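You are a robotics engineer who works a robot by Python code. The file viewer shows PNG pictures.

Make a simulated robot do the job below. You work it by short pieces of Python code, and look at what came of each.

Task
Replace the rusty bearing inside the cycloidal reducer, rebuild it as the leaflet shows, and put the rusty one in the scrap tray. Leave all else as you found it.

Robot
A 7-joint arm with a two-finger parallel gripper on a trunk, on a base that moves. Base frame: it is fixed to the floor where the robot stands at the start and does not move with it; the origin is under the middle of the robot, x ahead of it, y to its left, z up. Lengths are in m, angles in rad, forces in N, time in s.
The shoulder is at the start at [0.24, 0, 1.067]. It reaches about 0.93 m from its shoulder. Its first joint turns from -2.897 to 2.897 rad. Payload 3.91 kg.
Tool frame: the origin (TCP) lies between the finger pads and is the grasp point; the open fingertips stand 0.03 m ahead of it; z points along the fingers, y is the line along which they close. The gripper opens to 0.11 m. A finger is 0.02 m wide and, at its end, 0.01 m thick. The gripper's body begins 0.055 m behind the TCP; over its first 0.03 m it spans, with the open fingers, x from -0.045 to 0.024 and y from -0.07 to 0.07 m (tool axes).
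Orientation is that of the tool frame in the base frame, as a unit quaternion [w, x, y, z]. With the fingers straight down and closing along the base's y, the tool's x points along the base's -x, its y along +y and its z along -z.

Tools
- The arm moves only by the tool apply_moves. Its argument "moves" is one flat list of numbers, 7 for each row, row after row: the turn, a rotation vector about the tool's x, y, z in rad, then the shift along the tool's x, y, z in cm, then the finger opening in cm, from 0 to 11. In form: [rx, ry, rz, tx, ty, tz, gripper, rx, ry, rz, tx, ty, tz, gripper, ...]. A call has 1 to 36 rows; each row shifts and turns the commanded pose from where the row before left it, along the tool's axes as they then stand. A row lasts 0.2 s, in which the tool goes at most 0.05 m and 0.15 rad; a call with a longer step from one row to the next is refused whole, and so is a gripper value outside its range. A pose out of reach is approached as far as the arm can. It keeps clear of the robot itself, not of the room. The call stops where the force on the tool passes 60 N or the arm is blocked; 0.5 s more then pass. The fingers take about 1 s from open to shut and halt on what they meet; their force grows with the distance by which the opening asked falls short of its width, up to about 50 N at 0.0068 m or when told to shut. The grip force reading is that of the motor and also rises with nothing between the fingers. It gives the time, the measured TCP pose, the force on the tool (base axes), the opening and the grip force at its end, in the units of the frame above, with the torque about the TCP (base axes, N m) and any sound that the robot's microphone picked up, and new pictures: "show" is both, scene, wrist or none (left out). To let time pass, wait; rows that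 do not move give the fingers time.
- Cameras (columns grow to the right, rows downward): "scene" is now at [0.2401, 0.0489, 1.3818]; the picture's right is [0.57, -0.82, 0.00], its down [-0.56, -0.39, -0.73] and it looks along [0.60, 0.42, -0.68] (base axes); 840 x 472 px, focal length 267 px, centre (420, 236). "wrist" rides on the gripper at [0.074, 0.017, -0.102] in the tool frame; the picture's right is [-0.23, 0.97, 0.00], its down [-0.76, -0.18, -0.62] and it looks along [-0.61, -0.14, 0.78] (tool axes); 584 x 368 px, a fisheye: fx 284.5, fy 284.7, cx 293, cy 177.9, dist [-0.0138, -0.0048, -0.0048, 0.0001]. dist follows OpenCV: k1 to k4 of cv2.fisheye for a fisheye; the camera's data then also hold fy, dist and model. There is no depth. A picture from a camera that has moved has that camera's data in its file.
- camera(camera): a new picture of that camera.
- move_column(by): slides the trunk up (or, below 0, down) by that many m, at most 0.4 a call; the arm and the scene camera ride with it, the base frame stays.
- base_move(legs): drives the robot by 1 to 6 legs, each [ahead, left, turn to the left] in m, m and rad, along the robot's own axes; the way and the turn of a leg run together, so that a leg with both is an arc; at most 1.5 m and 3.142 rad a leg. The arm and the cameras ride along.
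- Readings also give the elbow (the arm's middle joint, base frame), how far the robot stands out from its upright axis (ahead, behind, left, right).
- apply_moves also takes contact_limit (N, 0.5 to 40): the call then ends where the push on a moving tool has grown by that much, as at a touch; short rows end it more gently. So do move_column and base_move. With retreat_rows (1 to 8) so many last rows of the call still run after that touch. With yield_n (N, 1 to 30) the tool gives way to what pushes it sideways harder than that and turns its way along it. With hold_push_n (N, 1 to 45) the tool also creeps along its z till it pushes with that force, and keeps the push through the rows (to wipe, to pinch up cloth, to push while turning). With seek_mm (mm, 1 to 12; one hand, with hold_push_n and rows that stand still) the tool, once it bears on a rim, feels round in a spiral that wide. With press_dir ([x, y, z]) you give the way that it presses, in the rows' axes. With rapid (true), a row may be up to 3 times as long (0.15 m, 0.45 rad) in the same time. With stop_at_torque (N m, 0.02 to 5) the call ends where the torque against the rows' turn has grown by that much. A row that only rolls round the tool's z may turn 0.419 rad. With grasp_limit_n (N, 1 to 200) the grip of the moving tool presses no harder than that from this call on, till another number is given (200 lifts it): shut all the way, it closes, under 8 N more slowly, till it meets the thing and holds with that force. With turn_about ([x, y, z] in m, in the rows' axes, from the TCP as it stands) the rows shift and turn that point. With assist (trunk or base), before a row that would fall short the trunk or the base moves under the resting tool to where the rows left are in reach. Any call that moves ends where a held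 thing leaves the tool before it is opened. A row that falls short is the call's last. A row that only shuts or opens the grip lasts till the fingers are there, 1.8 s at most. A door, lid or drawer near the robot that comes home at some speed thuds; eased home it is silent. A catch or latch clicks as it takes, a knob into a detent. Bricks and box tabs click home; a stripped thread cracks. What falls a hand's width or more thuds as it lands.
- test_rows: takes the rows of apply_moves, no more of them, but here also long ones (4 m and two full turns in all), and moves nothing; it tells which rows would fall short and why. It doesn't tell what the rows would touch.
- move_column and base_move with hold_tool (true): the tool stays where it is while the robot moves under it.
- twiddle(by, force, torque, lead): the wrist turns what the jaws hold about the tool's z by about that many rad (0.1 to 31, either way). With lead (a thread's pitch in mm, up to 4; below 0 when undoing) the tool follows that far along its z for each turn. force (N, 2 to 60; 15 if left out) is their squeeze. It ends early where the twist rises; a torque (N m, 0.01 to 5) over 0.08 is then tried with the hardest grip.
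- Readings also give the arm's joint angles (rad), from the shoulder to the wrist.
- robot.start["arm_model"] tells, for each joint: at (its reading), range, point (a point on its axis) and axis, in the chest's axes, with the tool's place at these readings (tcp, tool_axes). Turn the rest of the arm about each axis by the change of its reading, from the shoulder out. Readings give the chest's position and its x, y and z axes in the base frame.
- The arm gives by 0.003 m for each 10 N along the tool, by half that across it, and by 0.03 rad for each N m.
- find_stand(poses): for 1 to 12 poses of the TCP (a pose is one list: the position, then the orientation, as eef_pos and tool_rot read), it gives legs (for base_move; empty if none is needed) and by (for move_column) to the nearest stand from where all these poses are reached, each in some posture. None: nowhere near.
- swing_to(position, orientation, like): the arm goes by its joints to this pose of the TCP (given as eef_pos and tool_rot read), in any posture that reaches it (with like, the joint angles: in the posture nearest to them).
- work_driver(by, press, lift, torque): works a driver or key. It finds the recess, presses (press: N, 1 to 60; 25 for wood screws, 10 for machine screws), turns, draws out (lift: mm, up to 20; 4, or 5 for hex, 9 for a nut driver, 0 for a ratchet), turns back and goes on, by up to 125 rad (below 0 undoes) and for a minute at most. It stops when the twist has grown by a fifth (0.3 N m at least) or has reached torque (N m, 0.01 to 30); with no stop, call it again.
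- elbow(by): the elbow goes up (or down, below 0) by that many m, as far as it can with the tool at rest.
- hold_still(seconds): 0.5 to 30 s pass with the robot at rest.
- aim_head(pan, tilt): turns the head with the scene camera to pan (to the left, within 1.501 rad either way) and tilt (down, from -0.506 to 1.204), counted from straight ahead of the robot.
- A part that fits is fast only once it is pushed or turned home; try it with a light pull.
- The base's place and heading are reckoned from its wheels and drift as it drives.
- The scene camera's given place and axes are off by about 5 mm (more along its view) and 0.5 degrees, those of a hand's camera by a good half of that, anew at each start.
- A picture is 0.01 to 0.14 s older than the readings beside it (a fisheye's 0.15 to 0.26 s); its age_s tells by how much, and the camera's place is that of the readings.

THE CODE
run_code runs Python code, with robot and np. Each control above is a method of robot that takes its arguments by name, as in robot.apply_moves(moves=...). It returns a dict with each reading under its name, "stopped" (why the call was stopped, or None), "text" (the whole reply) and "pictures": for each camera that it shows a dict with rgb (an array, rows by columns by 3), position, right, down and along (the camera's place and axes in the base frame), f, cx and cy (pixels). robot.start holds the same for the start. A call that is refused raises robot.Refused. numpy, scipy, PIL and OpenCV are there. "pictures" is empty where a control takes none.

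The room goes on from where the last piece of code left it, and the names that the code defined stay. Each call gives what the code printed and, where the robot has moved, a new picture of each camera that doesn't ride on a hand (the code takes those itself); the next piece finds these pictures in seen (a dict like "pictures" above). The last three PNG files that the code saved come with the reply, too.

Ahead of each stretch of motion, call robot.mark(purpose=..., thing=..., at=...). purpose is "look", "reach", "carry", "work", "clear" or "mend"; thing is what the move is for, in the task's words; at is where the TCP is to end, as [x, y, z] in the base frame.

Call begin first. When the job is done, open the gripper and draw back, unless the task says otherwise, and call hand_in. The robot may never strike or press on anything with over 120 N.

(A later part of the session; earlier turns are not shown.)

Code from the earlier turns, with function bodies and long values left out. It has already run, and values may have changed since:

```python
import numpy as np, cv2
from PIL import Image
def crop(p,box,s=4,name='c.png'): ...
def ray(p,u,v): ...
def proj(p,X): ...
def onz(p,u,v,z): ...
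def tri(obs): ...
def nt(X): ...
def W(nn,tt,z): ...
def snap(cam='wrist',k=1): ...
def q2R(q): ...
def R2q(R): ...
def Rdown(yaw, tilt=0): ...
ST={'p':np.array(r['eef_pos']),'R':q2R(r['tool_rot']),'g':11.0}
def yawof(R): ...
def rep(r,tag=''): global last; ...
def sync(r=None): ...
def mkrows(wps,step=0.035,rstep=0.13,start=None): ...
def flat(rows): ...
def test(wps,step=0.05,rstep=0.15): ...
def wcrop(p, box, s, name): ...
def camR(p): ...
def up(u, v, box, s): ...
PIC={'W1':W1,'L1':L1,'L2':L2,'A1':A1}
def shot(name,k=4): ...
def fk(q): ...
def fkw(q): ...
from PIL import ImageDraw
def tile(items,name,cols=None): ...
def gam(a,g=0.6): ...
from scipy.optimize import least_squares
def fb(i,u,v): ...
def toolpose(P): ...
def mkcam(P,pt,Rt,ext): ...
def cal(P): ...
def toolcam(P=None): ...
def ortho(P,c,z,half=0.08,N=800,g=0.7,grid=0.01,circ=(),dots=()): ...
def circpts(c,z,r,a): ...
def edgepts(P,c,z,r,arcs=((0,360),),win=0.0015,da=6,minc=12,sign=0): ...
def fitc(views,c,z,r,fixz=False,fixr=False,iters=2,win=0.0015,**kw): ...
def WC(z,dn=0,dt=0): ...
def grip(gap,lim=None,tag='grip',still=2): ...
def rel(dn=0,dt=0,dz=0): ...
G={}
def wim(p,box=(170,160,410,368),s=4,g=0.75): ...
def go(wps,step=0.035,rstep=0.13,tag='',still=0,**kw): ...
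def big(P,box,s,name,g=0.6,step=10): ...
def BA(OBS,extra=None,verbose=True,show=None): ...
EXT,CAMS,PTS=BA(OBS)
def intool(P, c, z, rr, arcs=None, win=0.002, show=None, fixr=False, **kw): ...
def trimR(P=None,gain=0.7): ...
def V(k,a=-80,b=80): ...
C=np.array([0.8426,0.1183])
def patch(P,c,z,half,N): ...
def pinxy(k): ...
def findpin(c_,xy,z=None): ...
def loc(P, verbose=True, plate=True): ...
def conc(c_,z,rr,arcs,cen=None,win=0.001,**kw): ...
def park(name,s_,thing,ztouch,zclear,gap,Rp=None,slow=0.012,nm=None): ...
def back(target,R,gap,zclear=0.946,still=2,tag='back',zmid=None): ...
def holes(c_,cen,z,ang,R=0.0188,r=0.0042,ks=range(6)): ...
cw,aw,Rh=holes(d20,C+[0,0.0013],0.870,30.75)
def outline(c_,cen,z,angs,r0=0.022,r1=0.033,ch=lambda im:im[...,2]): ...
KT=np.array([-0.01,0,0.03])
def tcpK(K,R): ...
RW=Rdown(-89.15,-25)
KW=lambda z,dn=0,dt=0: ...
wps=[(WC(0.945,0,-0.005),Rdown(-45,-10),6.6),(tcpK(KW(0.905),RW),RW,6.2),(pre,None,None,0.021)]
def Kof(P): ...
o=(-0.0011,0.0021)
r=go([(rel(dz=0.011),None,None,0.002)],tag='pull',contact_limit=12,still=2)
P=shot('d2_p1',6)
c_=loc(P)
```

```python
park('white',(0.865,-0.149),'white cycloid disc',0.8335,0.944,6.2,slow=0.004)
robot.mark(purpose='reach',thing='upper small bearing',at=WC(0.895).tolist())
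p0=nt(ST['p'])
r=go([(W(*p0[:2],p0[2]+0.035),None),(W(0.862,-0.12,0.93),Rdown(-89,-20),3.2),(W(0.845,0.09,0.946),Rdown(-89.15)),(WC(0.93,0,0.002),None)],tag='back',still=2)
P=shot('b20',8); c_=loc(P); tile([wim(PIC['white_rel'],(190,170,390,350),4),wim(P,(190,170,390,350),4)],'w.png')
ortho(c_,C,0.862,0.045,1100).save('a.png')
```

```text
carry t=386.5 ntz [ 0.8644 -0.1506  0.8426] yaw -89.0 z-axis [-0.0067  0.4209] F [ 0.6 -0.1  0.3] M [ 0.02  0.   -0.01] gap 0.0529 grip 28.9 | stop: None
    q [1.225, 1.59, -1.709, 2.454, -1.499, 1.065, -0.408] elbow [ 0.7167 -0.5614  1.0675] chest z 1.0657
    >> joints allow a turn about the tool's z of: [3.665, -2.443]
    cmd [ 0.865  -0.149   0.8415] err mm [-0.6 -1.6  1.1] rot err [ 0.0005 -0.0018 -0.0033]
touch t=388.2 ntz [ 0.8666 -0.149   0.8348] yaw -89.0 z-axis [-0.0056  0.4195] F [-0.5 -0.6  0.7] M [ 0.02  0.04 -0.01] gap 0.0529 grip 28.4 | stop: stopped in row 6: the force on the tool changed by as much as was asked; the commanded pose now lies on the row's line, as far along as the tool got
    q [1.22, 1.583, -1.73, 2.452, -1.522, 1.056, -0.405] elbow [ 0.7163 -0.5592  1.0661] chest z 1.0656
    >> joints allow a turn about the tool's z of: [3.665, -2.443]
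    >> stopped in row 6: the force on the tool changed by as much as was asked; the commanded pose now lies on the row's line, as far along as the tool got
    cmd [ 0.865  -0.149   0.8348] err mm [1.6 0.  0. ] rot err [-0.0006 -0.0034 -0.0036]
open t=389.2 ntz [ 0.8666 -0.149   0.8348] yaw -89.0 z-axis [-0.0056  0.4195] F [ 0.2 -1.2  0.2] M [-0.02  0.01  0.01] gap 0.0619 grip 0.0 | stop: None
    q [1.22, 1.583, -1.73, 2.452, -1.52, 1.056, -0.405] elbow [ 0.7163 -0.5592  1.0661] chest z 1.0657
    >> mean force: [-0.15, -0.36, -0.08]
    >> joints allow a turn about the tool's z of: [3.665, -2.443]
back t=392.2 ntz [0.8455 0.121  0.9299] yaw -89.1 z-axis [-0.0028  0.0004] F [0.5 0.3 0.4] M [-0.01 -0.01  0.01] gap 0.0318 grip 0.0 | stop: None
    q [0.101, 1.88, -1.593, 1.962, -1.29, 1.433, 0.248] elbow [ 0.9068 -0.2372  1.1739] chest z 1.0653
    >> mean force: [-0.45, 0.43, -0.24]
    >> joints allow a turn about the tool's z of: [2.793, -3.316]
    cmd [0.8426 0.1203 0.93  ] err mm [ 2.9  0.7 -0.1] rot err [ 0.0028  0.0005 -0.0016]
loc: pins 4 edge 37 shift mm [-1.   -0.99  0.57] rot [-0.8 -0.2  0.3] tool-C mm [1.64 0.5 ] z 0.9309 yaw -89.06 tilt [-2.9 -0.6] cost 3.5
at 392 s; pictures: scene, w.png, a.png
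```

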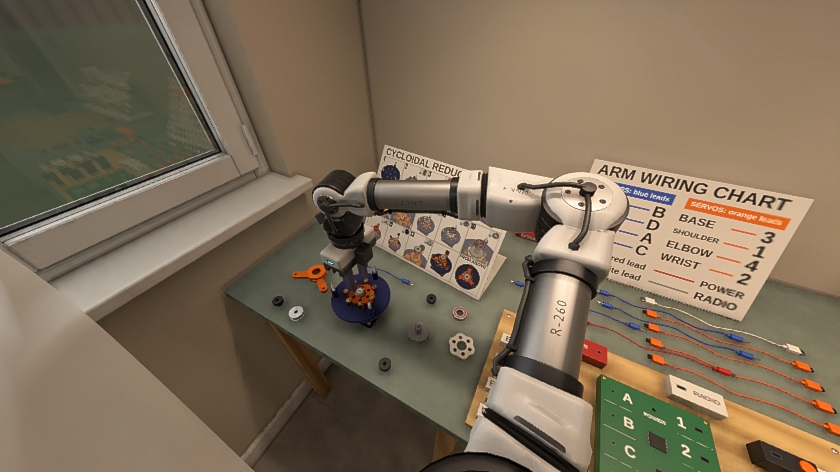

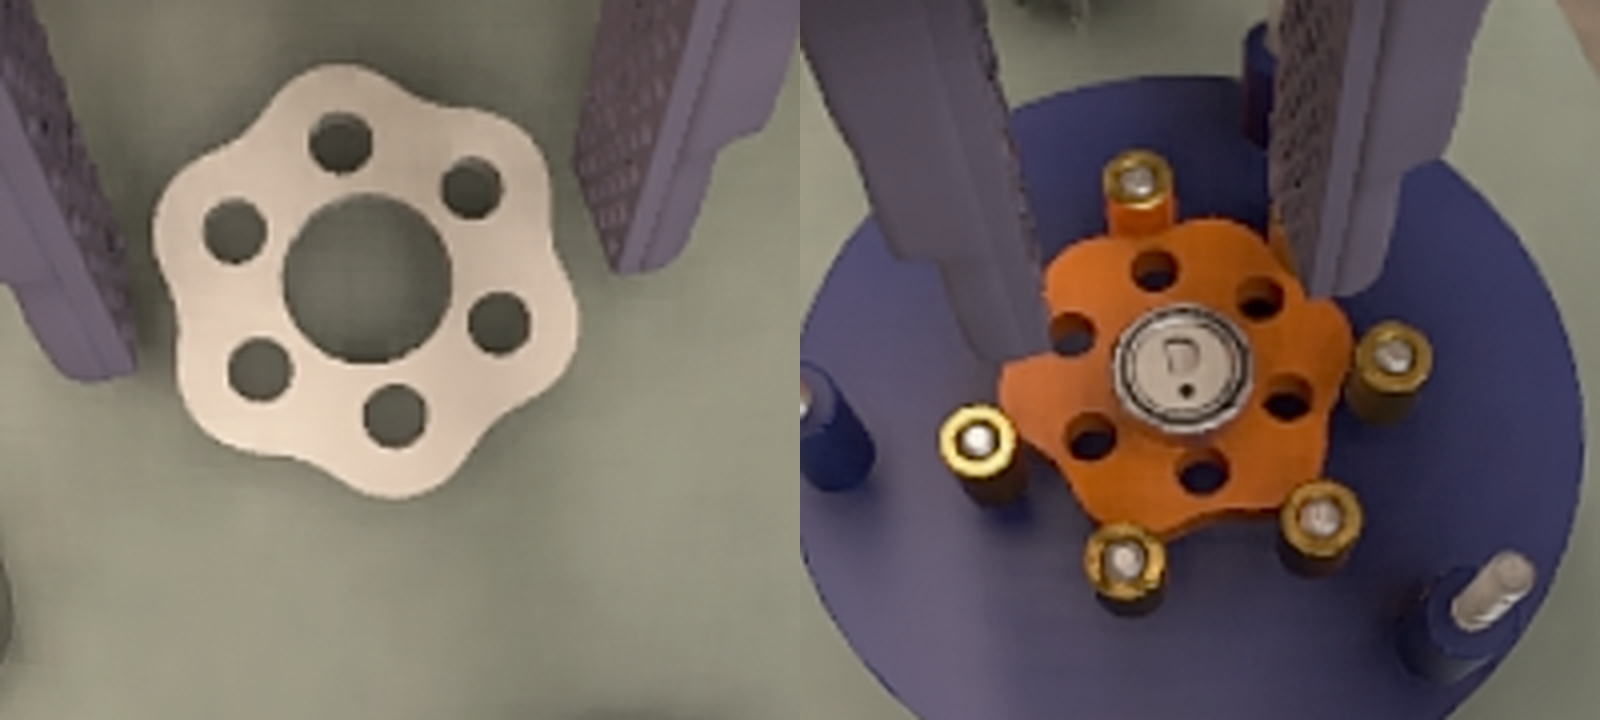

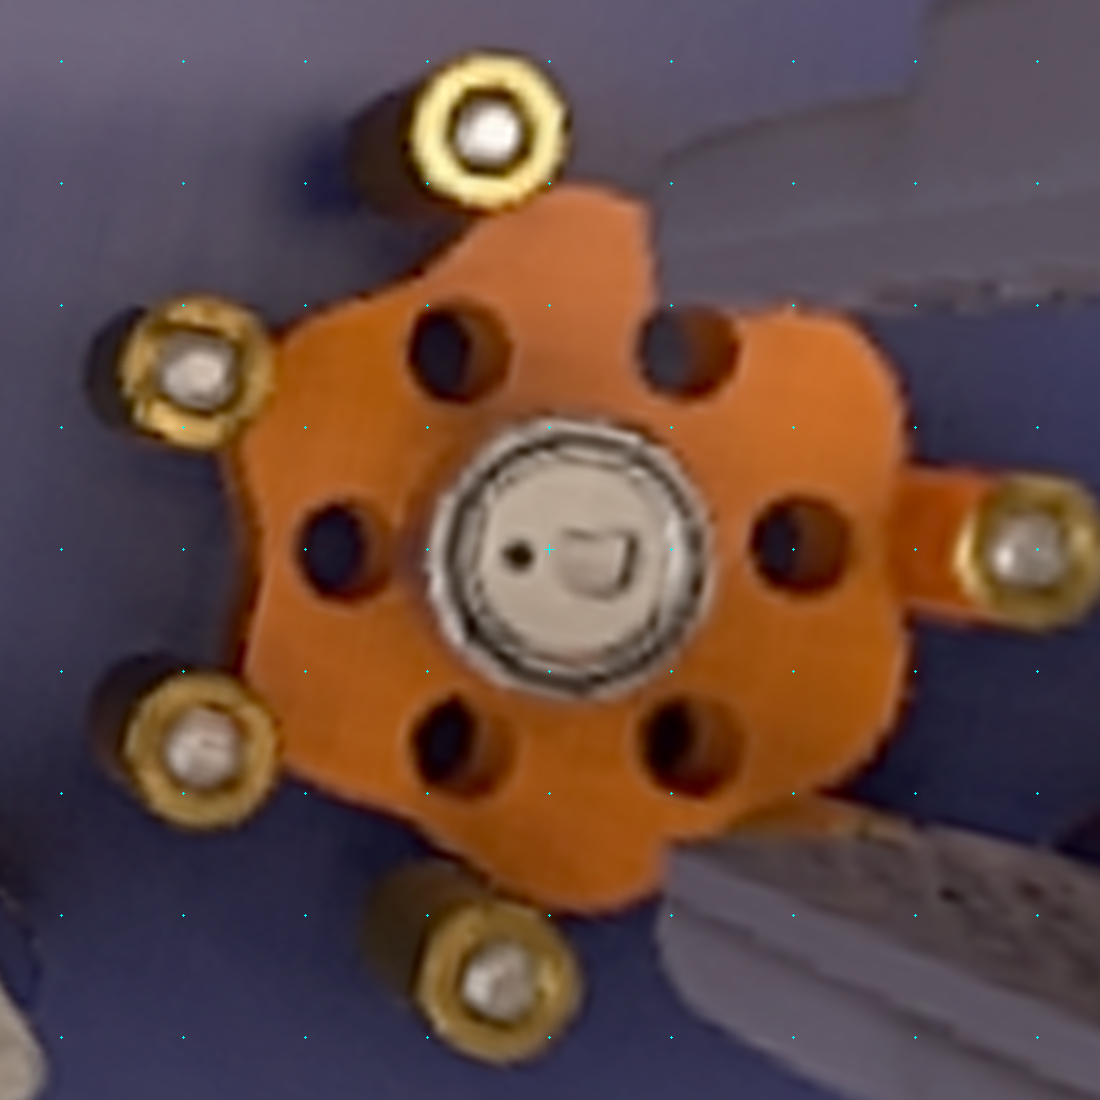

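```python
def holes(c_,cen,z,ang,R=0.0187,r=0.0043,ks=range(6),v=True):
    H=[]
    for k in ks:
        a=np.radians(ang+60*k); c0=np.array(cen)+R*np.array([np.cos(a),np.sin(a)]); x=np.array([*c0,r])
        for it in range(3):
            e=edgepts(c_,x[:2],z,x[2],win=0.0012,da=15,sign=1,minc=4)
            if len(e)<14: break
            Q=np.array([nt(onz(c_,*uv,z))[:2] for uv in e])
            x=least_squares(lambda y:np.r_[(np.linalg.norm(Q-y[:2],axis=1)-y[2])/.0002,(y[2]-r)/.0002],x,loss='cauchy',x_scale=1e-3).x
        else: H.append((a,*x))
    H=np.array(H)
    s=least_squares(lambda y:(np.c_[y[0]+y[3]*np.cos(H[:,0]+y[2]),y[1]+y[3]*np.sin(H[:,0]+y[2])]-H[:,1:3]).ravel()/.0002,[*cen,0,R],loss='soft_l1',x_scale=[1e-3,1e-3,.05,1e-3])
    y=s.x
    if v: print('holes',len(H),'centre',y[:2],'-C mm',((y[:2]-C)*1e3).round(2),'ang %.2f R %.4f r %.4f rms %.2f'%(ang+np.degrees(y[2]),y[3],H[:,3].mean(),s.fun.std()*.2))
    return y[:2],ang+np.degrees(y[2]),y[3]
b20=c_
co,ao,_=holes(b20,C+[0,-0.002],0.862,30.85)
x=fitc([(b20,((-180,0),))],C+[0,0.002],0.870,0.011,fixz=True,win=0.0012,sign=-1); print((x[:2]-C)*1e3)
d21=mkcam(PIC['d21'],*PIC['d21']['loc'],EXT); d2g=mkcam(PIC['d2_g'],*PIC['d2_g']['loc'],EXT)
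tile([ortho(q,C,0.870,0.015,600,g=.9,grid=0.005) for q in (b20,d21,d2g)],'a.png')
```

```text
holes 6 centre [0.8426 0.1163] -C mm [ 0.04 -2.02] ang 30.62 R 0.0187 r 0.0043 rms 0.05
circle [0.8422 0.1195 0.87   0.0109] n [23] med err mm 0.09
[-0.4339  1.186 ]
at 392 s; pictures: a.png
```

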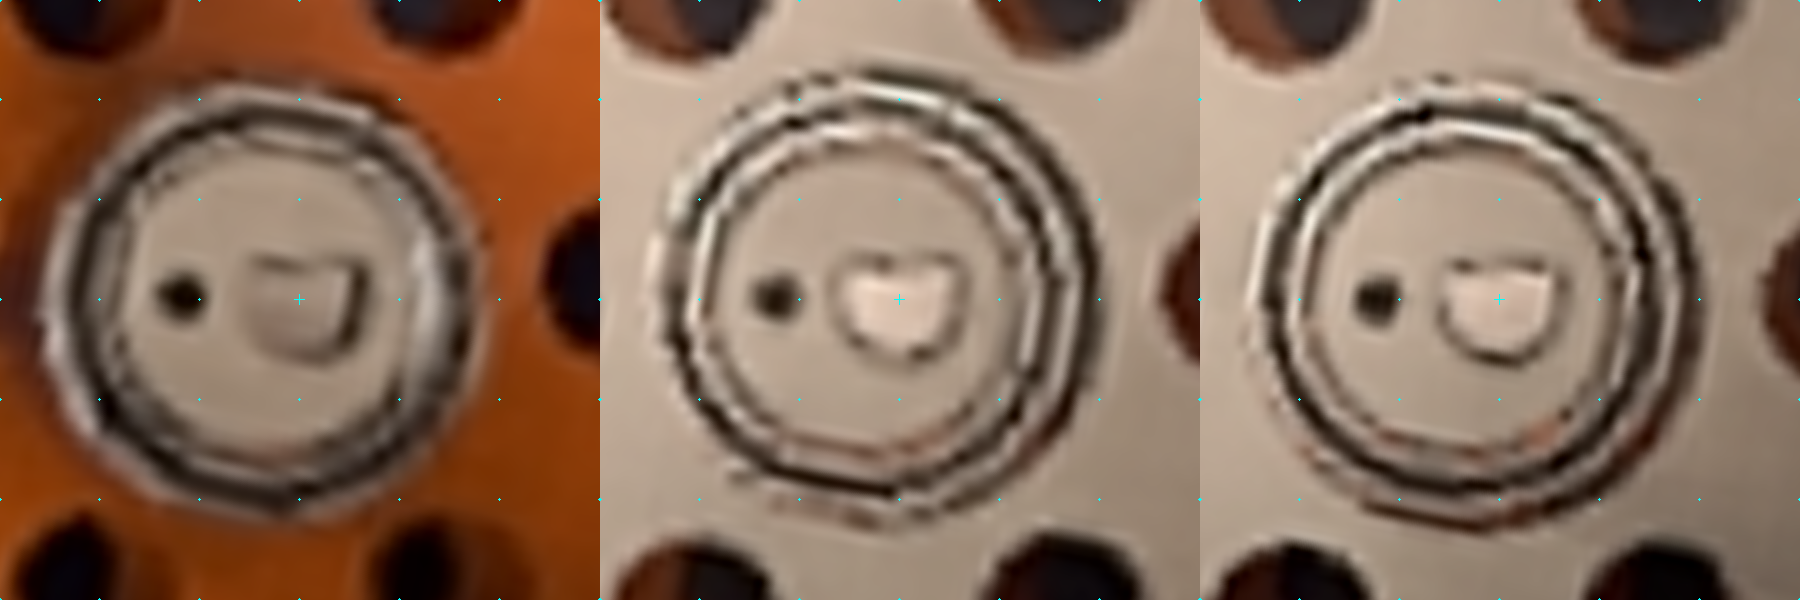

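```python
def corr(P): return ST['p']-P['loc'][0]
RS=Rdown(-89.15)
cr=corr(PIC['b20'])
r=go([(WC(0.905,-0.0002,0.0015)+cr,RS,2.6,0.013),(WC(0.894,-0.0002,0.0015)+cr,None,None,0.003)],tag='downB2',contact_limit=3,still=2)
P=shot('b21'); loc(P); wim(P,(190,170,390,330),5).save('w.png')
```

```text
downB2 t=394.6 ntz [0.8434 0.1212 0.8912] yaw -89.1 z-axis [-0.0028  0.0004] F [-0.2 -0.6 -0.3] M [-0.03 -0.01 -0.02] gap 0.0257 grip 0.2 | stop: None
    q [0.086, 1.836, -1.663, 1.977, -1.356, 1.382, 0.271] elbow [ 0.9116 -0.2308  1.1578] chest z 1.0653
    >> mean force: [-0.11, -0.15, 0.03]
    >> joints allow a turn about the tool's z of: [2.793, -3.316]
    cmd [0.8408 0.1213 0.8931] err mm [ 2.6 -0.1 -1.9] rot err [ 0.0028  0.0005 -0.0016]
loc: pins 5 edge 39 shift mm [-0.52 -0.55 -0.23] rot [-0.8 -0.5  0.2] tool-C mm [-0.06  2.  ] z 0.8920 yaw -89.08 tilt [-2.6  0.2] cost 5.3
at 395 s; pictures: scene, w.png
```

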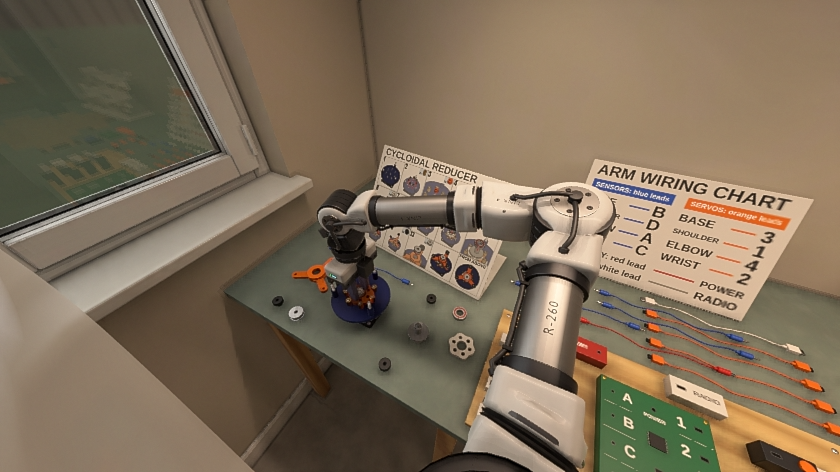

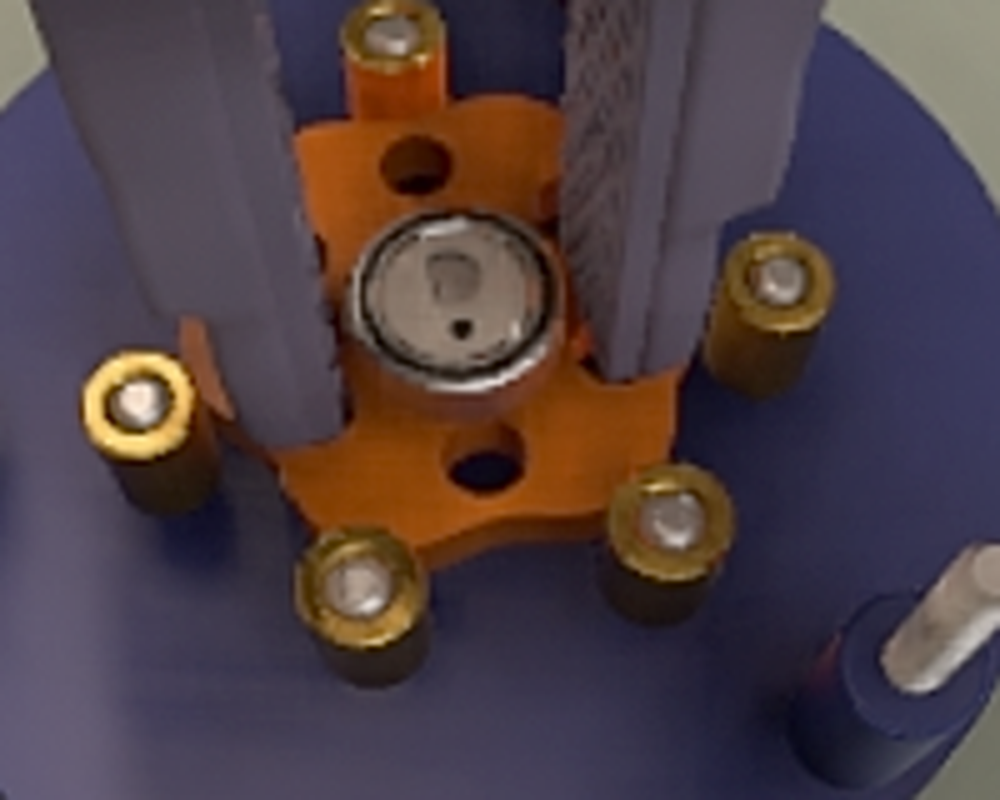

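```python
robot.mark(purpose='work',thing='upper small bearing',at=WC(0.94).tolist())
r=go([(rel(dz=0.0015),None,0)],tag='grip',still=4,grasp_limit_n=25)
P=shot('b2_g'); loc(P); G['brg2']=dict(cmd=(ST['p'].copy(),ST['R'].copy()),pose=P['loc'],gap=r['finger_gap'])
r=go([(rel(dz=0.011),None,None,0.003)],tag='pull',contact_limit=15,still=2)
P=shot('b2_p1'); loc(P); tile([wim(PIC[k],(190,170,390,330),4.5) for k in ('b2_g','b2_p1')],'w.png')
```

```text
grip t=395.7 ntz [0.8428 0.1196 0.8939] yaw -89.1 z-axis [-0.0028  0.0004] F [-0.3 -0.   0. ] M [ 0.01 -0.01  0.  ] gap 0.0216 grip 22.9 | stop: None
    q [0.086, 1.838, -1.662, 1.977, -1.354, 1.384, 0.271] elbow [ 0.9114 -0.2307  1.1559] chest z 1.0653
    >> mean force: [-0.09, -0.03, 0.08]
    >> joints allow a turn about the tool's z of: [2.793, -3.316]
    cmd [0.8408 0.1213 0.8946] err mm [ 2.  -1.7 -0.7] rot err [ 0.0028  0.0005 -0.0016]
loc: pins 5 edge 39 shift mm [-0.05  0.8  -0.39] rot [-0.5 -0.7  1.2] tool-C mm [-0.14  2.14] z 0.8935 yaw -89.01 tilt [-1.7  0.2] cost 6.7
pull t=397.1 ntz [0.8425 0.1195 0.906 ] yaw -89.1 z-axis [-0.0028  0.0004] F [0.3 0.2 0.1] M [-0.03  0.02 -0.02] gap 0.0216 grip 21.9 | stop: None
    q [0.091, 1.854, -1.639, 1.976, -1.332, 1.398, 0.267] elbow [ 0.9091 -0.2279  1.1654] chest z 1.0653
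    >> mean force: [-0.37, 0.0, -0.04]
    >> joints allow a turn about the tool's z of: [2.793, -3.316]
    cmd [0.8408 0.1213 0.9056] err mm [ 1.8 -1.8  0.4] rot err [ 0.0028  0.0005 -0.0016]
loc: pins 5 edge 38 shift mm [-0.88  0.28  0.19] rot [-0.8 -0.5  0.3] tool-C mm [-0.63  1.71] z 0.9057 yaw -89.07 tilt [-2.2  0.4] cost 5.0
at 397 s; pictures: scene, w.png
```

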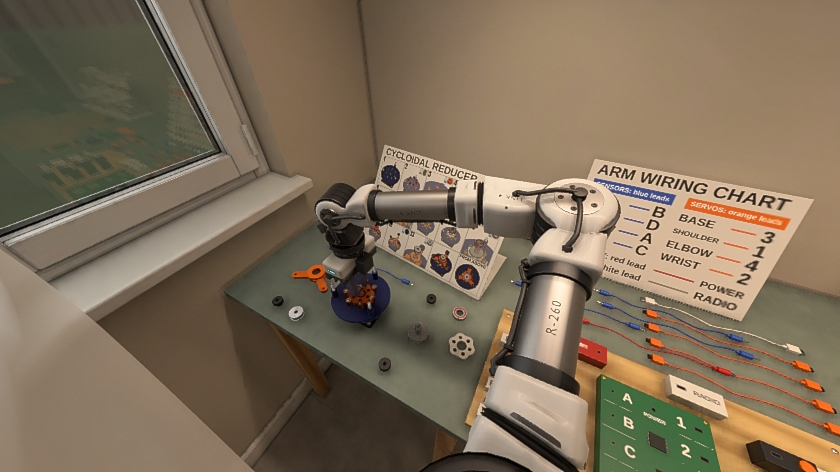

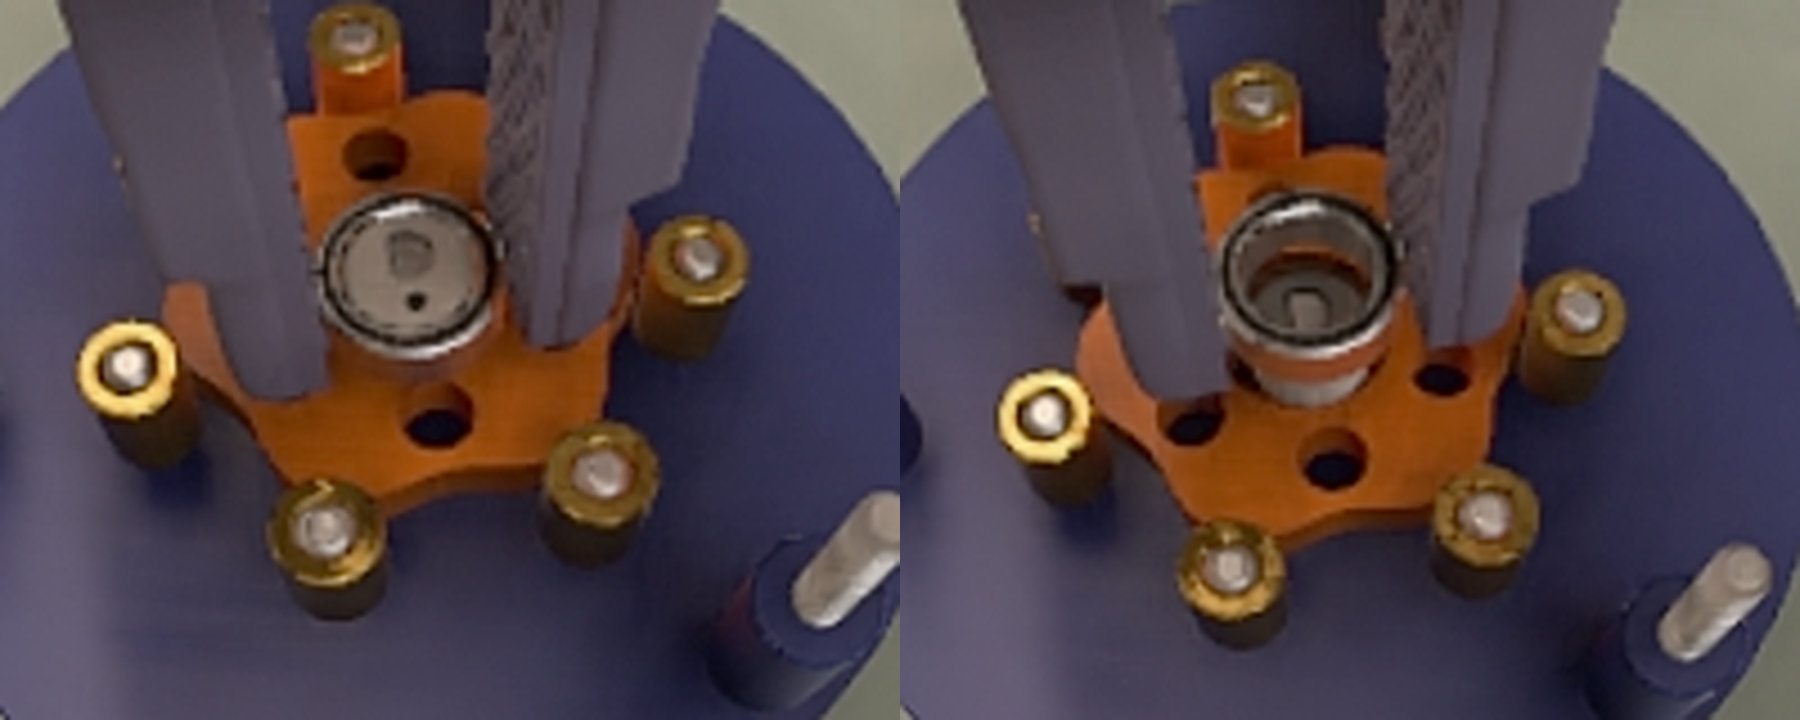

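```python
park('brg2',(0.92,0.23),'upper small bearing',0.8315,0.94,3.0,slow=0.004)
robot.mark(purpose='reach',thing='white cam',at=WC(0.894).tolist())
r=back(WC(0.92,-0.001,0.002),RS,2.2,zclear=0.94)
P=shot('c20',8); c_=loc(P); tile([wim(PIC['brg2_rel'],(220,190,340,300),7),wim(P,(220,200,340,310),7)],'w.png')
ortho(c_,C,0.862,0.03,900).save('a.png')
```

```text
carry t=399.9 ntz [0.9217 0.2286 0.838 ] yaw -89.1 z-axis [-0.0028  0.0004] F [ 0.6 -0.3 -0.4] M [-0.04 -0.01 -0.03] gap 0.0216 grip 22.3 | stop: None
    q [-0.208, 1.7, -1.777, 1.442, -1.41, 1.384, 0.033] elbow [ 0.9045 -0.1277  1.1049] chest z 1.0653
    >> joints allow a turn about the tool's z of: [2.967, -2.967]
    cmd [0.92   0.23   0.8395] err mm [ 1.7 -1.4 -1.5] rot err [ 0.0028  0.0005 -0.0016]
touch t=401.7 ntz [0.9213 0.2294 0.8312] yaw -89.1 z-axis [-0.0028  0.0004] F [0.  0.4 0.8] M [ 0.04 -0.02 -0.02] gap 0.0216 grip 22.5 | stop: stopped in row 7: the force on the tool changed by as much as was asked; the commanded pose now lies on the row's line, as far along as the tool got
    q [-0.209, 1.689, -1.785, 1.44, -1.419, 1.374, 0.033] elbow [ 0.9045 -0.1255  1.0994] chest z 1.0653
    >> joints allow a turn about the tool's z of: [2.967, -2.967]
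    >> stopped in row 7: the force on the tool changed by as much as was asked; the commanded pose now lies on the row's line, as far along as the tool got
    cmd [0.92   0.23   0.8312] err mm [ 1.3 -0.6  0. ] rot err [ 0.0028  0.0005 -0.0016]
open t=402.5 ntz [0.9213 0.2294 0.8311] yaw -89.1 z-axis [-0.0028  0.0004] F [ 0.3 -0.2 -0.7] M [-0.01  0.01 -0.02] gap 0.0303 grip 0.1 | stop: None
    q [-0.209, 1.689, -1.785, 1.44, -1.419, 1.374, 0.033] elbow [ 0.9045 -0.1255  1.0994] chest z 1.0653
    >> mean force: [-0.34, 0.01, 0.01]
    >> joints allow a turn about the tool's z of: [2.967, -2.967]
back t=404.6 ntz [0.8419 0.1186 0.9193] yaw -89.1 z-axis [0.0004 0.0028] F [-0.5 -0.5  0.1] M [ 0.02 -0.01  0.04] gap 0.0227 grip 0.1 | stop: None
    q [0.101, 1.873, -1.613, 1.976, -1.307, 1.412, 0.26] elbow [ 0.9086 -0.2342  1.1722] chest z 1.0654
    >> mean force: [-0.07, -0.47, -0.58]
    >> joints allow a turn about the tool's z of: [2.793, -3.316]
    cmd [0.8416 0.1203 0.92  ] err mm [ 0.3 -1.7 -0.7] rot err [-0.0005  0.0028 -0.0016]
loc: pins 5 edge 39 shift mm [1.21 0.38 1.31] rot [-0.5 -0.3 -0.2] tool-C mm [0.49 0.71] z 0.9208 yaw -89.12 tilt [0.1 2.7] cost 4.9
at 405 s; pictures: scene, w.png, a.png
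```

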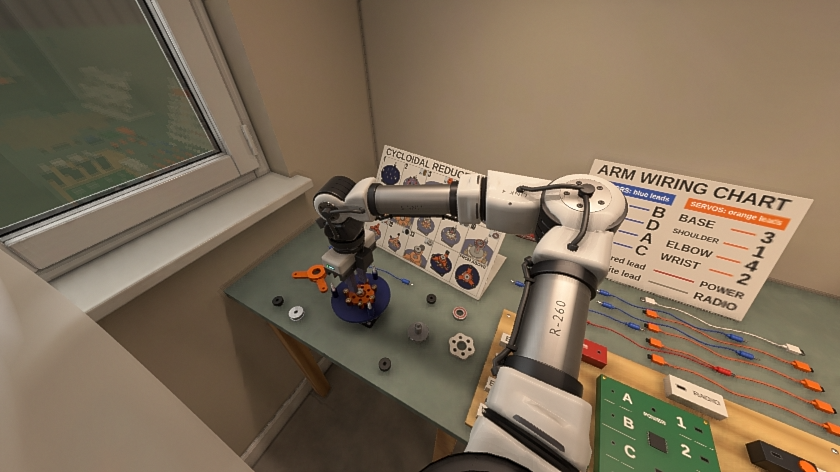

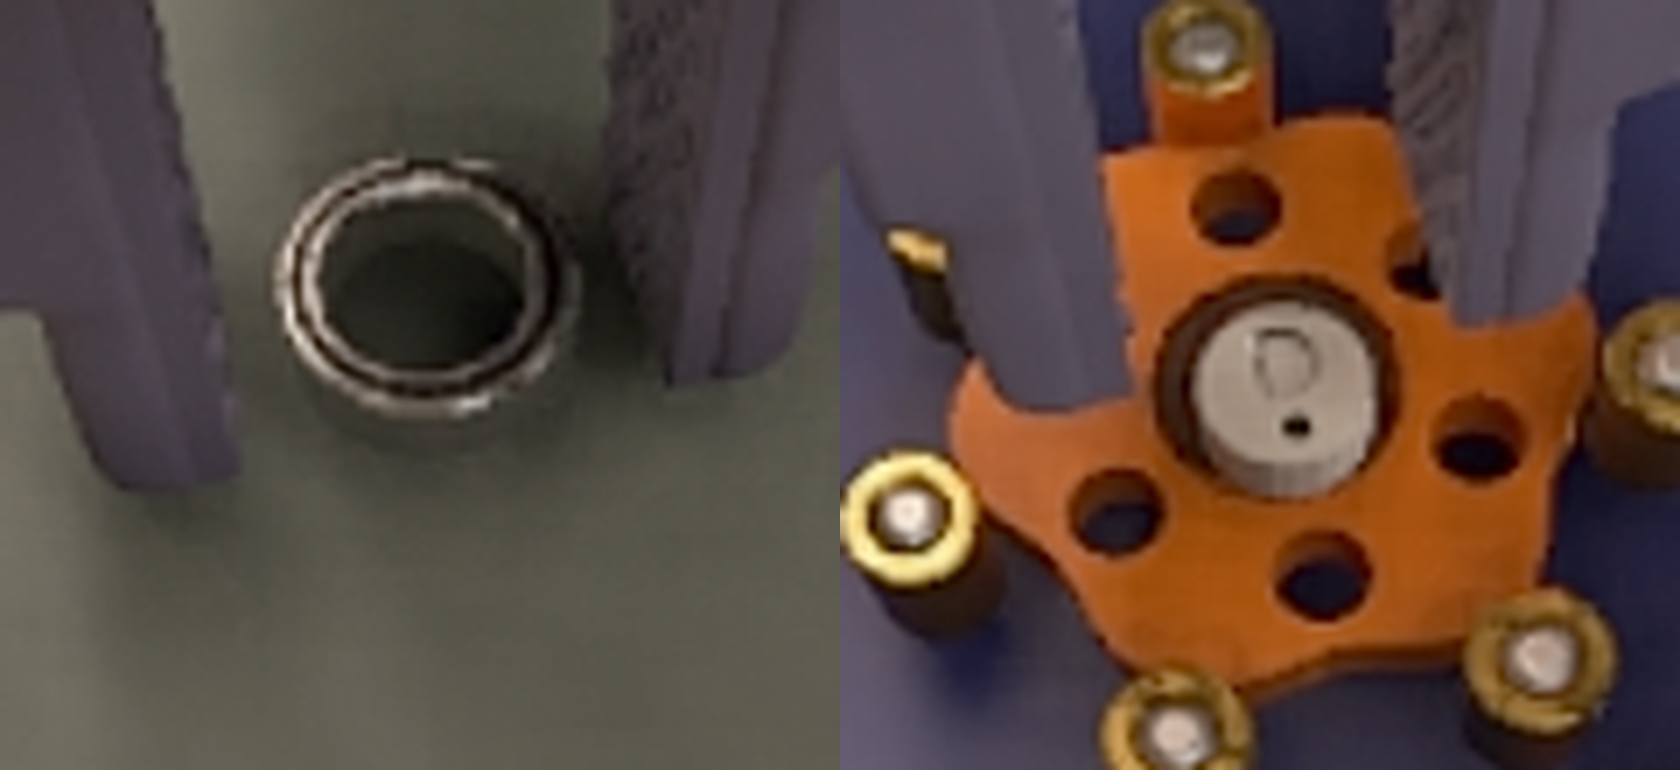

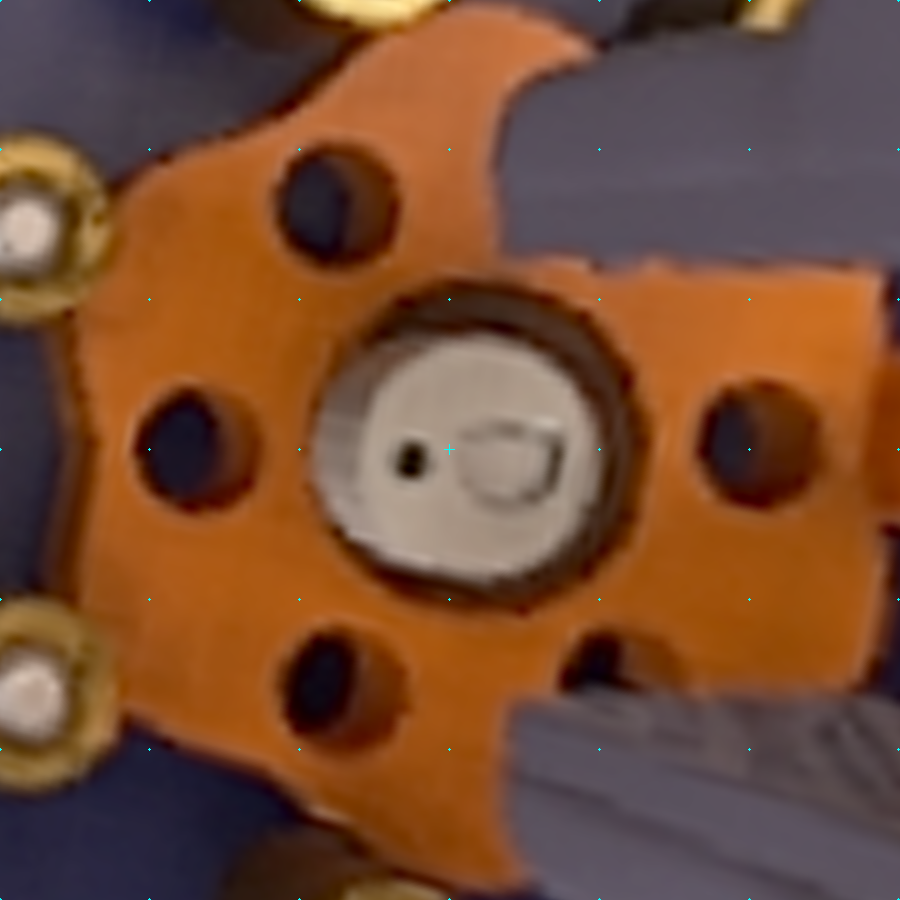

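```python
cr=corr(PIC['c20'])
r=go([(WC(0.903,-0.0001,0.0017)+cr,RS,2.2,0.01),(WC(0.8945,-0.0001,0.0017)+cr,None,None,0.003)],tag='downC2',contact_limit=3,still=2)
P=shot('c21'); loc(P)
assert not r['stopped'] and np.abs(nt(P['loc'][0])[:2]-C-[0,0.0017]).max()<0.0012 and 0.8925<P['loc'][0][2]<0.8955
robot.mark(purpose='work',thing='white cam',at=WC(0.94).tolist())
r=grip(0,25); P=shot('c2_g',8); loc(P); G['cam2']=dict(cmd=(ST['p'].copy(),ST['R'].copy()),pose=P['loc'],gap=r['finger_gap'])
r=go([(rel(dz=0.011),None,None,0.003)],tag='pull',contact_limit=18,still=2)
P=shot('c2_p1',8); loc(P); tile([wim(PIC[k],(220,190,340,300),7) for k in ('c2_g','c2_p1')],'w.png')
```

```text
downC2 t=406.5 ntz [0.8424 0.1195 0.893 ] yaw -89.1 z-axis [-0.0012  0.0016] F [-0.2  0.3 -0.3] M [-0.02 -0.   -0.01] gap 0.0227 grip 0.1 | stop: None
    q [0.087, 1.841, -1.662, 1.981, -1.354, 1.379, 0.271] elbow [ 0.9118 -0.2311  1.1563] chest z 1.0653
    >> mean force: [-0.3, 0.15, -0.03]
    >> joints allow a turn about the tool's z of: [2.793, -3.316]
    cmd [0.841  0.1213 0.8937] err mm [ 1.4 -1.8 -0.7] rot err [ 0.0012  0.0016 -0.0016]
loc: pins 5 edge 39 shift mm [-0.51  0.83  0.11] rot [-0.9 -1.1  0.3] tool-C mm [-0.4   1.58] z 0.8936 yaw -89.06 tilt [-0.4  0.6] cost 8.1
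grip t=408.1 ntz [0.8424 0.1195 0.893 ] yaw -89.1 z-axis [-0.0012  0.0016] F [-0.7  0.2  0.4] M [ 0.    0.   -0.01] gap 0.0137 grip 24.7 | stop: None
    q [0.087, 1.841, -1.663, 1.981, -1.354, 1.379, 0.271] elbow [ 0.9118 -0.2311  1.1563] chest z 1.0653
    >> mean force: [0.1, 0.09, 0.02]
    >> joints allow a turn about the tool's z of: [2.793, -3.316]
loc: pins 4 edge 39 shift mm [-0.45  0.85  0.21] rot [-0.9 -0.9  0.3] tool-C mm [-0.29  1.59] z 0.8937 yaw -89.06 tilt [-0.6  0.6] cost 4.6
pull t=409.5 ntz [0.8423 0.1199 0.9047] yaw -89.1 z-axis [-0.0012  0.0016] F [-0.4  0.5 -0.4] M [0.01 0.01 0.  ] gap 0.0137 grip 24.5 | stop: None
    q [0.093, 1.855, -1.641, 1.979, -1.332, 1.393, 0.267] elbow [ 0.9093 -0.2305  1.1679] chest z 1.0653
    >> mean force: [-0.32, -0.15, 0.33]
    >> joints allow a turn about the tool's z of: [2.793, -3.316]
    cmd [0.841  0.1213 0.9047] err mm [ 1.3 -1.4 -0. ] rot err [ 0.0012  0.0016 -0.0016]
loc: pins 4 edge 38 shift mm [-1.1   0.62 -0.13] rot [-0.6 -0.2  0.1] tool-C mm [-0.6   1.18] z 0.9054 yaw -89.10 tilt [-0.5  0.8] cost 3.9
at 410 s; pictures: scene, w.png
```

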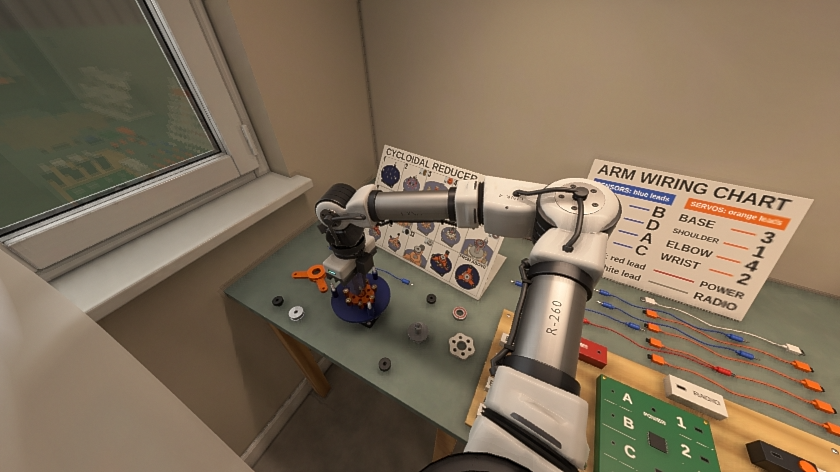

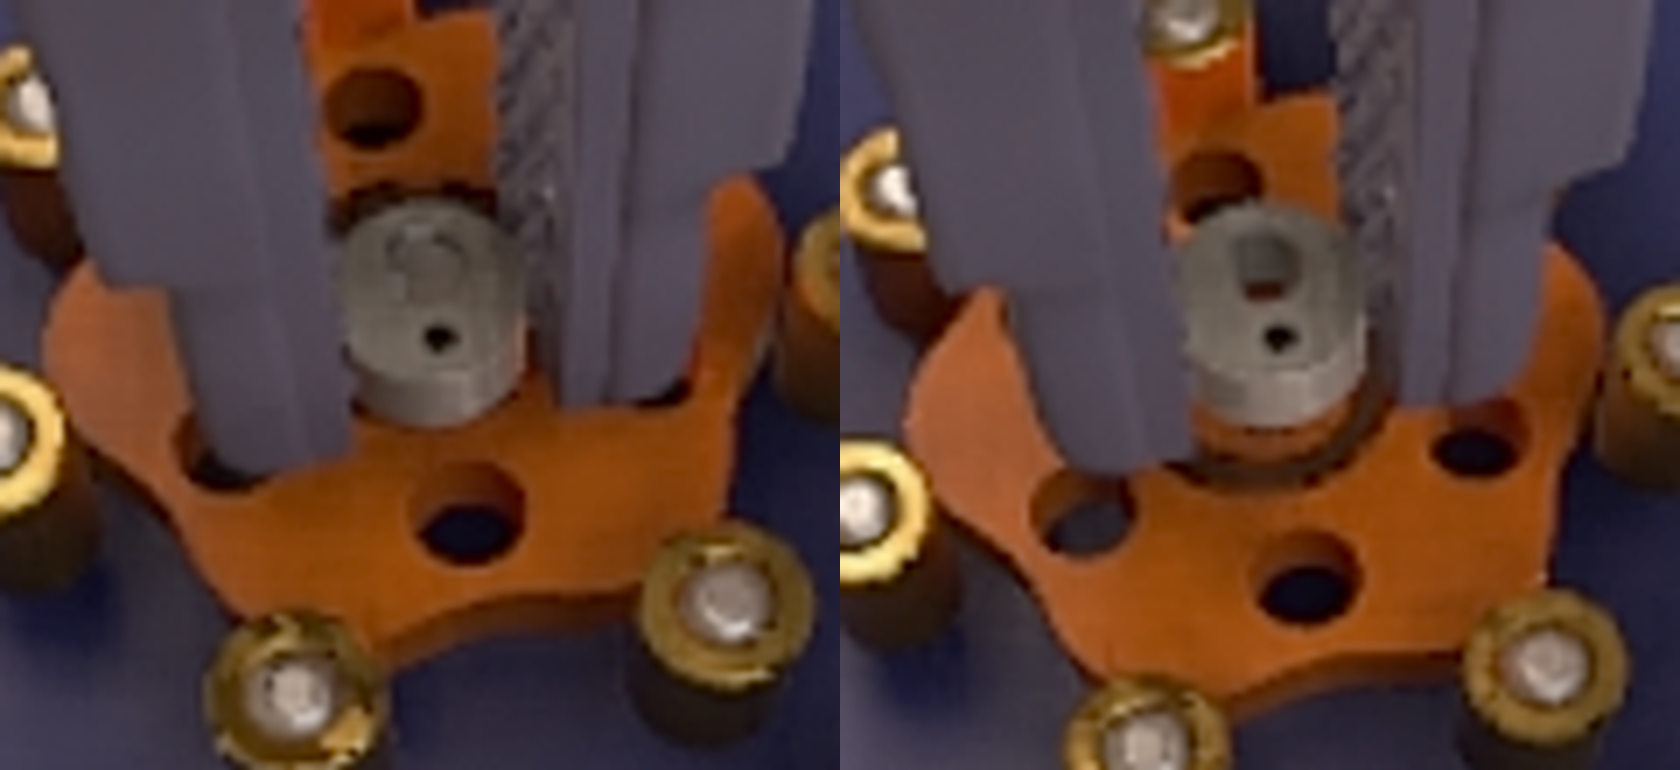

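```python
cwr=cal(PIC['white_rel']); pw=nt(toolpose(PIC['white_rel'])[0])
cc,aa,_=holes(cwr,pw[:2]+[0,0.0142],0.808,30.6)
an=np.arange(0,360,3); rr=outline(cwr,cc,0.808,aa+an,r0=0.0235,r1=0.032,ch=lambda im:im[...,0])
Amat=lambda th:np.c_[np.ones_like(th),np.cos(6*th),np.cos(12*th),np.cos(18*th)]
cf=least_squares(lambda c:(Amat(np.radians(an))@c-rr*1e3)/.2,[27,2,0,0],loss='cauchy').x; print(cf)
th=np.radians(np.arange(0,360,0.05)); rad=Amat(th)@cf
DP=np.c_[rad*np.cos(th+np.radians(0.62)),rad*np.sin(th+np.radians(0.62))]+[0.04,-2.0]
PN=np.array([(pinxy(k)-C)*1e3 for k in range(7)])
for g in np.arange(240,250.1,1):
    ex=np.array([np.cos(np.radians(g)),np.sin(np.radians(g))]);ey=np.array([-ex[1],ex[0]])
    px,py=PN@ex,PN@ey; x0=max(px[(np.abs(py)>30)&(px>-1)])+6
    o=[]
    for m in (0.3,1.0,1.7):
        X,Y=DP@ex,DP@ey; s=[]
        for sg in (1,-1):
            i=np.argmax(np.where(X>x0+m,sg*Y,-99)); d=DP[(i+5)%len(DP)]-DP[i-5]; s+=[Y[i],np.degrees(np.arctan(abs(d@ey)/abs(d@ex)))]
        o.append(np.round(s,1))
    print(g,'edge %.1f'%x0,*o)
# finger side profile
tc=toolcam(PIC['white_rel']); ys=np.linspace(-.06,.06,961); zs=np.linspace(-.03,.035,521)
Y,Zz=np.meshgrid(ys,zs); uv=proj(tc,np.c_[np.full(Y.size,.01),Y.ravel(),Zz.ravel()]).astype(np.float32)
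im=Image.fromarray(cv2.remap(gam(tc['rgb']),uv[:,0].reshape(Y.shape),uv[:,1].reshape(Y.shape),cv2.INTER_CUBIC)); d=ImageDraw.Draw(im)
for i in range(0,961,40):
    for j in range(0,521,40): d.ellipse((i-1,j-1,i+1,j+1),fill='red')
im.resize((1442,782)).save('a.png')
```

```text
holes 6 centre [ 0.867 -0.136] -C mm [  24.36 -254.33] ang 30.56 R 0.0187 r 0.0044 rms 0.03
[27.7655  2.0212 -0.1349  0.0019]
240.0 edge 16.4 [ 26.6  32.5 -24.5  30.2] [ 26.1  37.1 -24.1  34.7] [ 25.5  42.  -23.5  39.5]
241.0 edge 15.9 [ 26.9  27.  -24.9  28.4] [ 26.5  31.4 -24.5  32.9] [ 26.   36.  -24.   37.5]
242.0 edge 15.3 [ 27.1  21.8 -25.2  26.5] [ 26.8  26.  -24.9  30.9] [ 26.4  30.3 -24.4  35.5]
243.0 edge 14.7 [ 27.2  16.9 -25.6  24.8] [ 26.9  20.8 -25.2  29. ] [ 26.6  24.9 -24.8  33.5]
244.0 edge 14.2 [ 27.2  12.2 -25.9  23.1] [ 27.   16.  -25.5  27.3] [ 26.8  19.9 -25.1  31.7]
245.0 edge 13.6 [ 27.1   7.8 -26.2  21.4] [ 27.   11.3 -25.9  25.5] [ 26.8  15.1 -25.5  29.7]
246.0 edge 14.1 [ 26.9   9.1 -26.   26.3] [ 26.7  12.7 -25.6  30.5] [ 26.6  16.5 -25.1  35.2]
247.0 edge 14.7 [ 26.6  10.7 -25.7  31.7] [ 26.4  14.4 -25.2  36.1] [ 26.2  18.2 -24.6  41. ]
248.0 edge 15.3 [ 26.3  12.3 -25.2  37.2] [ 26.1  15.9 -24.7  42.1] [ 25.9  19.7 -24.   47.2]
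249.0 edge 15.8 [ 26.   13.8 -24.7  43.2] [ 25.8  17.6 -23.9  48.2] [ 25.6  21.4 -23.1  53.4]
250.0 edge 16.4 [ 25.7  15.5 -23.9  49.3] [ 25.5  19.2 -23.   54.3] [ 25.2  23.1 -22.   59.1]
at 410 s; pictures: a.png
```

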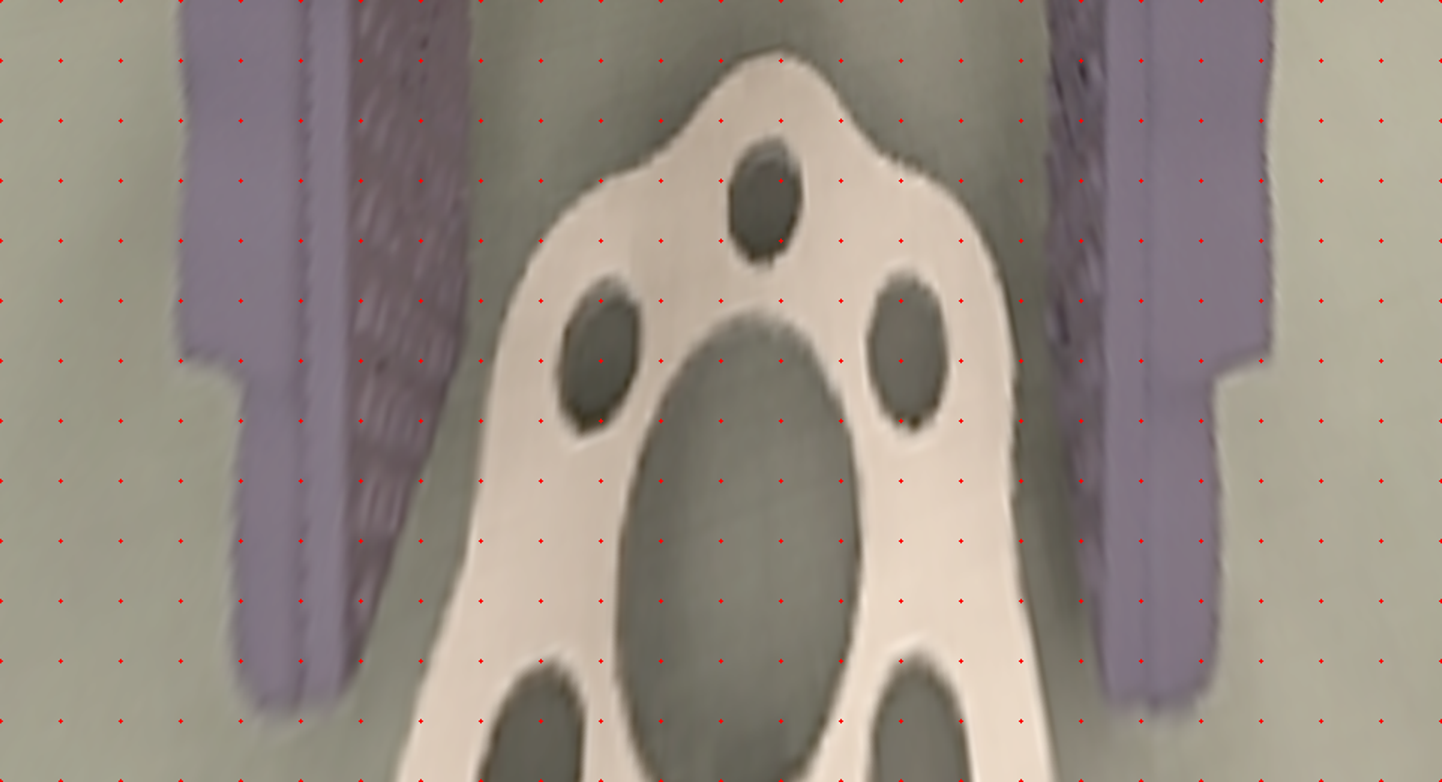

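```python
park('cam2',(0.897,-0.066),'white cam',0.8315,0.94,2.2,slow=0.004)
gO=np.radians(244.9); exO=np.array([np.cos(gO),np.sin(gO)]); eyO=np.array([-exO[1],exO[0]])
RO=Rdown(244.9-360)
def OG(z,x=24.3,y=0.5): return W(*(C+(exO*x+eyO*y)*1e-3),z)
def Oof(P):
    p,R=P['loc']; k=(nt(p+R[:,2]*0.024)[:2]-C)*1e3; print('  pad centre x %.2f y %.2f  z %.4f yaw %.2f'%(k@exO,k@eyO,p[2],yawof(R)%360)); return k@exO,k@eyO
robot.mark(purpose='reach',thing='orange cycloid disc',at=OG(0.886).tolist())
p0=nt(ST['p'])
r=go([(W(*p0[:2],p0[2]+0.035),None),(W(0.89,-0.045,0.93),Rdown(-95),5.8),(OG(0.942)+W(0.003,-0.012,0),RO),(OG(0.925)+W(-0.001,0.001,0),None),(OG(0.908)+W(-0.001,0.001,0),None)],tag='back',still=2)
P=shot('o0',8); c_=loc(P); Oof(P); holes(c_,co,0.862,ao)
tile([wim(PIC['cam2_rel'],(220,190,340,300),7),wim(P,(180,190,400,368),4.3)],'w.png')
```

```text
carry t=412.8 ntz [ 0.9    -0.067   0.8398] yaw -89.0 z-axis [-0.0008 -0.0056] F [-1.7  0.1 -0.4] M [ 0.04 -0.   -0.04] gap 0.0136 grip 24.3 | stop: None
    q [0.632, 1.761, -1.73, 2.238, -1.513, 1.335, -0.007] elbow [ 0.8677 -0.4163  1.1252] chest z 1.0653
    >> joints allow a turn about the tool's z of: [2.967, -2.967]
    cmd [ 0.897  -0.066   0.8395] err mm [ 3.  -1.   0.3] rot err [ 0.0009 -0.0056 -0.0028]
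touch t=414.6 ntz [ 0.8973 -0.0666  0.8312] yaw -89.0 z-axis [-0.0036 -0.0052] F [-0.6 -0.6  1.5] M [ 0.01 -0.    0.01] gap 0.0138 grip 24.6 | stop: stopped in row 6: the force on the tool changed by as much as was asked; the commanded pose now lies on the row's line, as far along as the tool got
    q [0.625, 1.752, -1.747, 2.234, -1.531, 1.326, -0.002] elbow [ 0.869  -0.4145  1.1231] chest z 1.0653
    >> joints allow a turn about the tool's z of: [2.967, -2.967]
    >> stopped in row 6: the force on the tool changed by as much as was asked; the commanded pose now lies on the row's line, as far along as the tool got
    cmd [ 0.897  -0.066   0.8312] err mm [ 0.3 -0.6  0. ] rot err [ 0.0037 -0.0051 -0.0028]
open t=415.4 ntz [ 0.8968 -0.0662  0.8329] yaw -89.2 z-axis [-0.002 -0.004] F [ 0.1  0.2 -0.2] M [ 0.03 -0.02 -0.02] gap 0.0235 grip 0.1 | stop: None
    q [0.627, 1.752, -1.747, 2.238, -1.531, 1.326, 0.0] elbow [ 0.8707 -0.4157  1.1265] chest z 1.0653
    >> mean force: [0.07, 0.0, -0.1]
    >> joints allow a turn about the tool's z of: [2.967, -2.967]
back t=417.9 ntz [0.8325 0.0967 0.9084] yaw -115.1 z-axis [-0.0029 -0.0034] F [0.4 0.5 0. ] M [ 0.03 -0.01  0.05] gap 0.0579 grip 0.1 | stop: None
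    q [0.15, 1.869, -1.623, 2.058, -1.325, 1.393, 0.742] elbow [ 0.9075 -0.2508  1.169 ] chest z 1.0659
    >> mean force: [0.0, -0.12, -0.65]
    >> joints allow a turn about the tool's z of: [2.269, -3.665]
    cmd [0.8317 0.0971 0.908 ] err mm [ 0.8 -0.3  0.4] rot err [ 0.0011 -0.0043 -0.0003]
loc: pins 5 edge 41 shift mm [ 0.47  0.03 -0.46] rot [-0.9  0.3 -0.2] tool-C mm [ -9.44 -22.61] z 0.9082 yaw -115.11 tilt [-3.  -4.9] cost 4.3
  pad centre x 24.62 y 1.03  z 0.9082 yaw 244.89
holes 6 centre [0.8429 0.1163] -C mm [ 0.33 -2.05] ang 30.63 R 0.0187 r 0.0043 rms 0.05
at 418 s; pictures: scene, w.png
```

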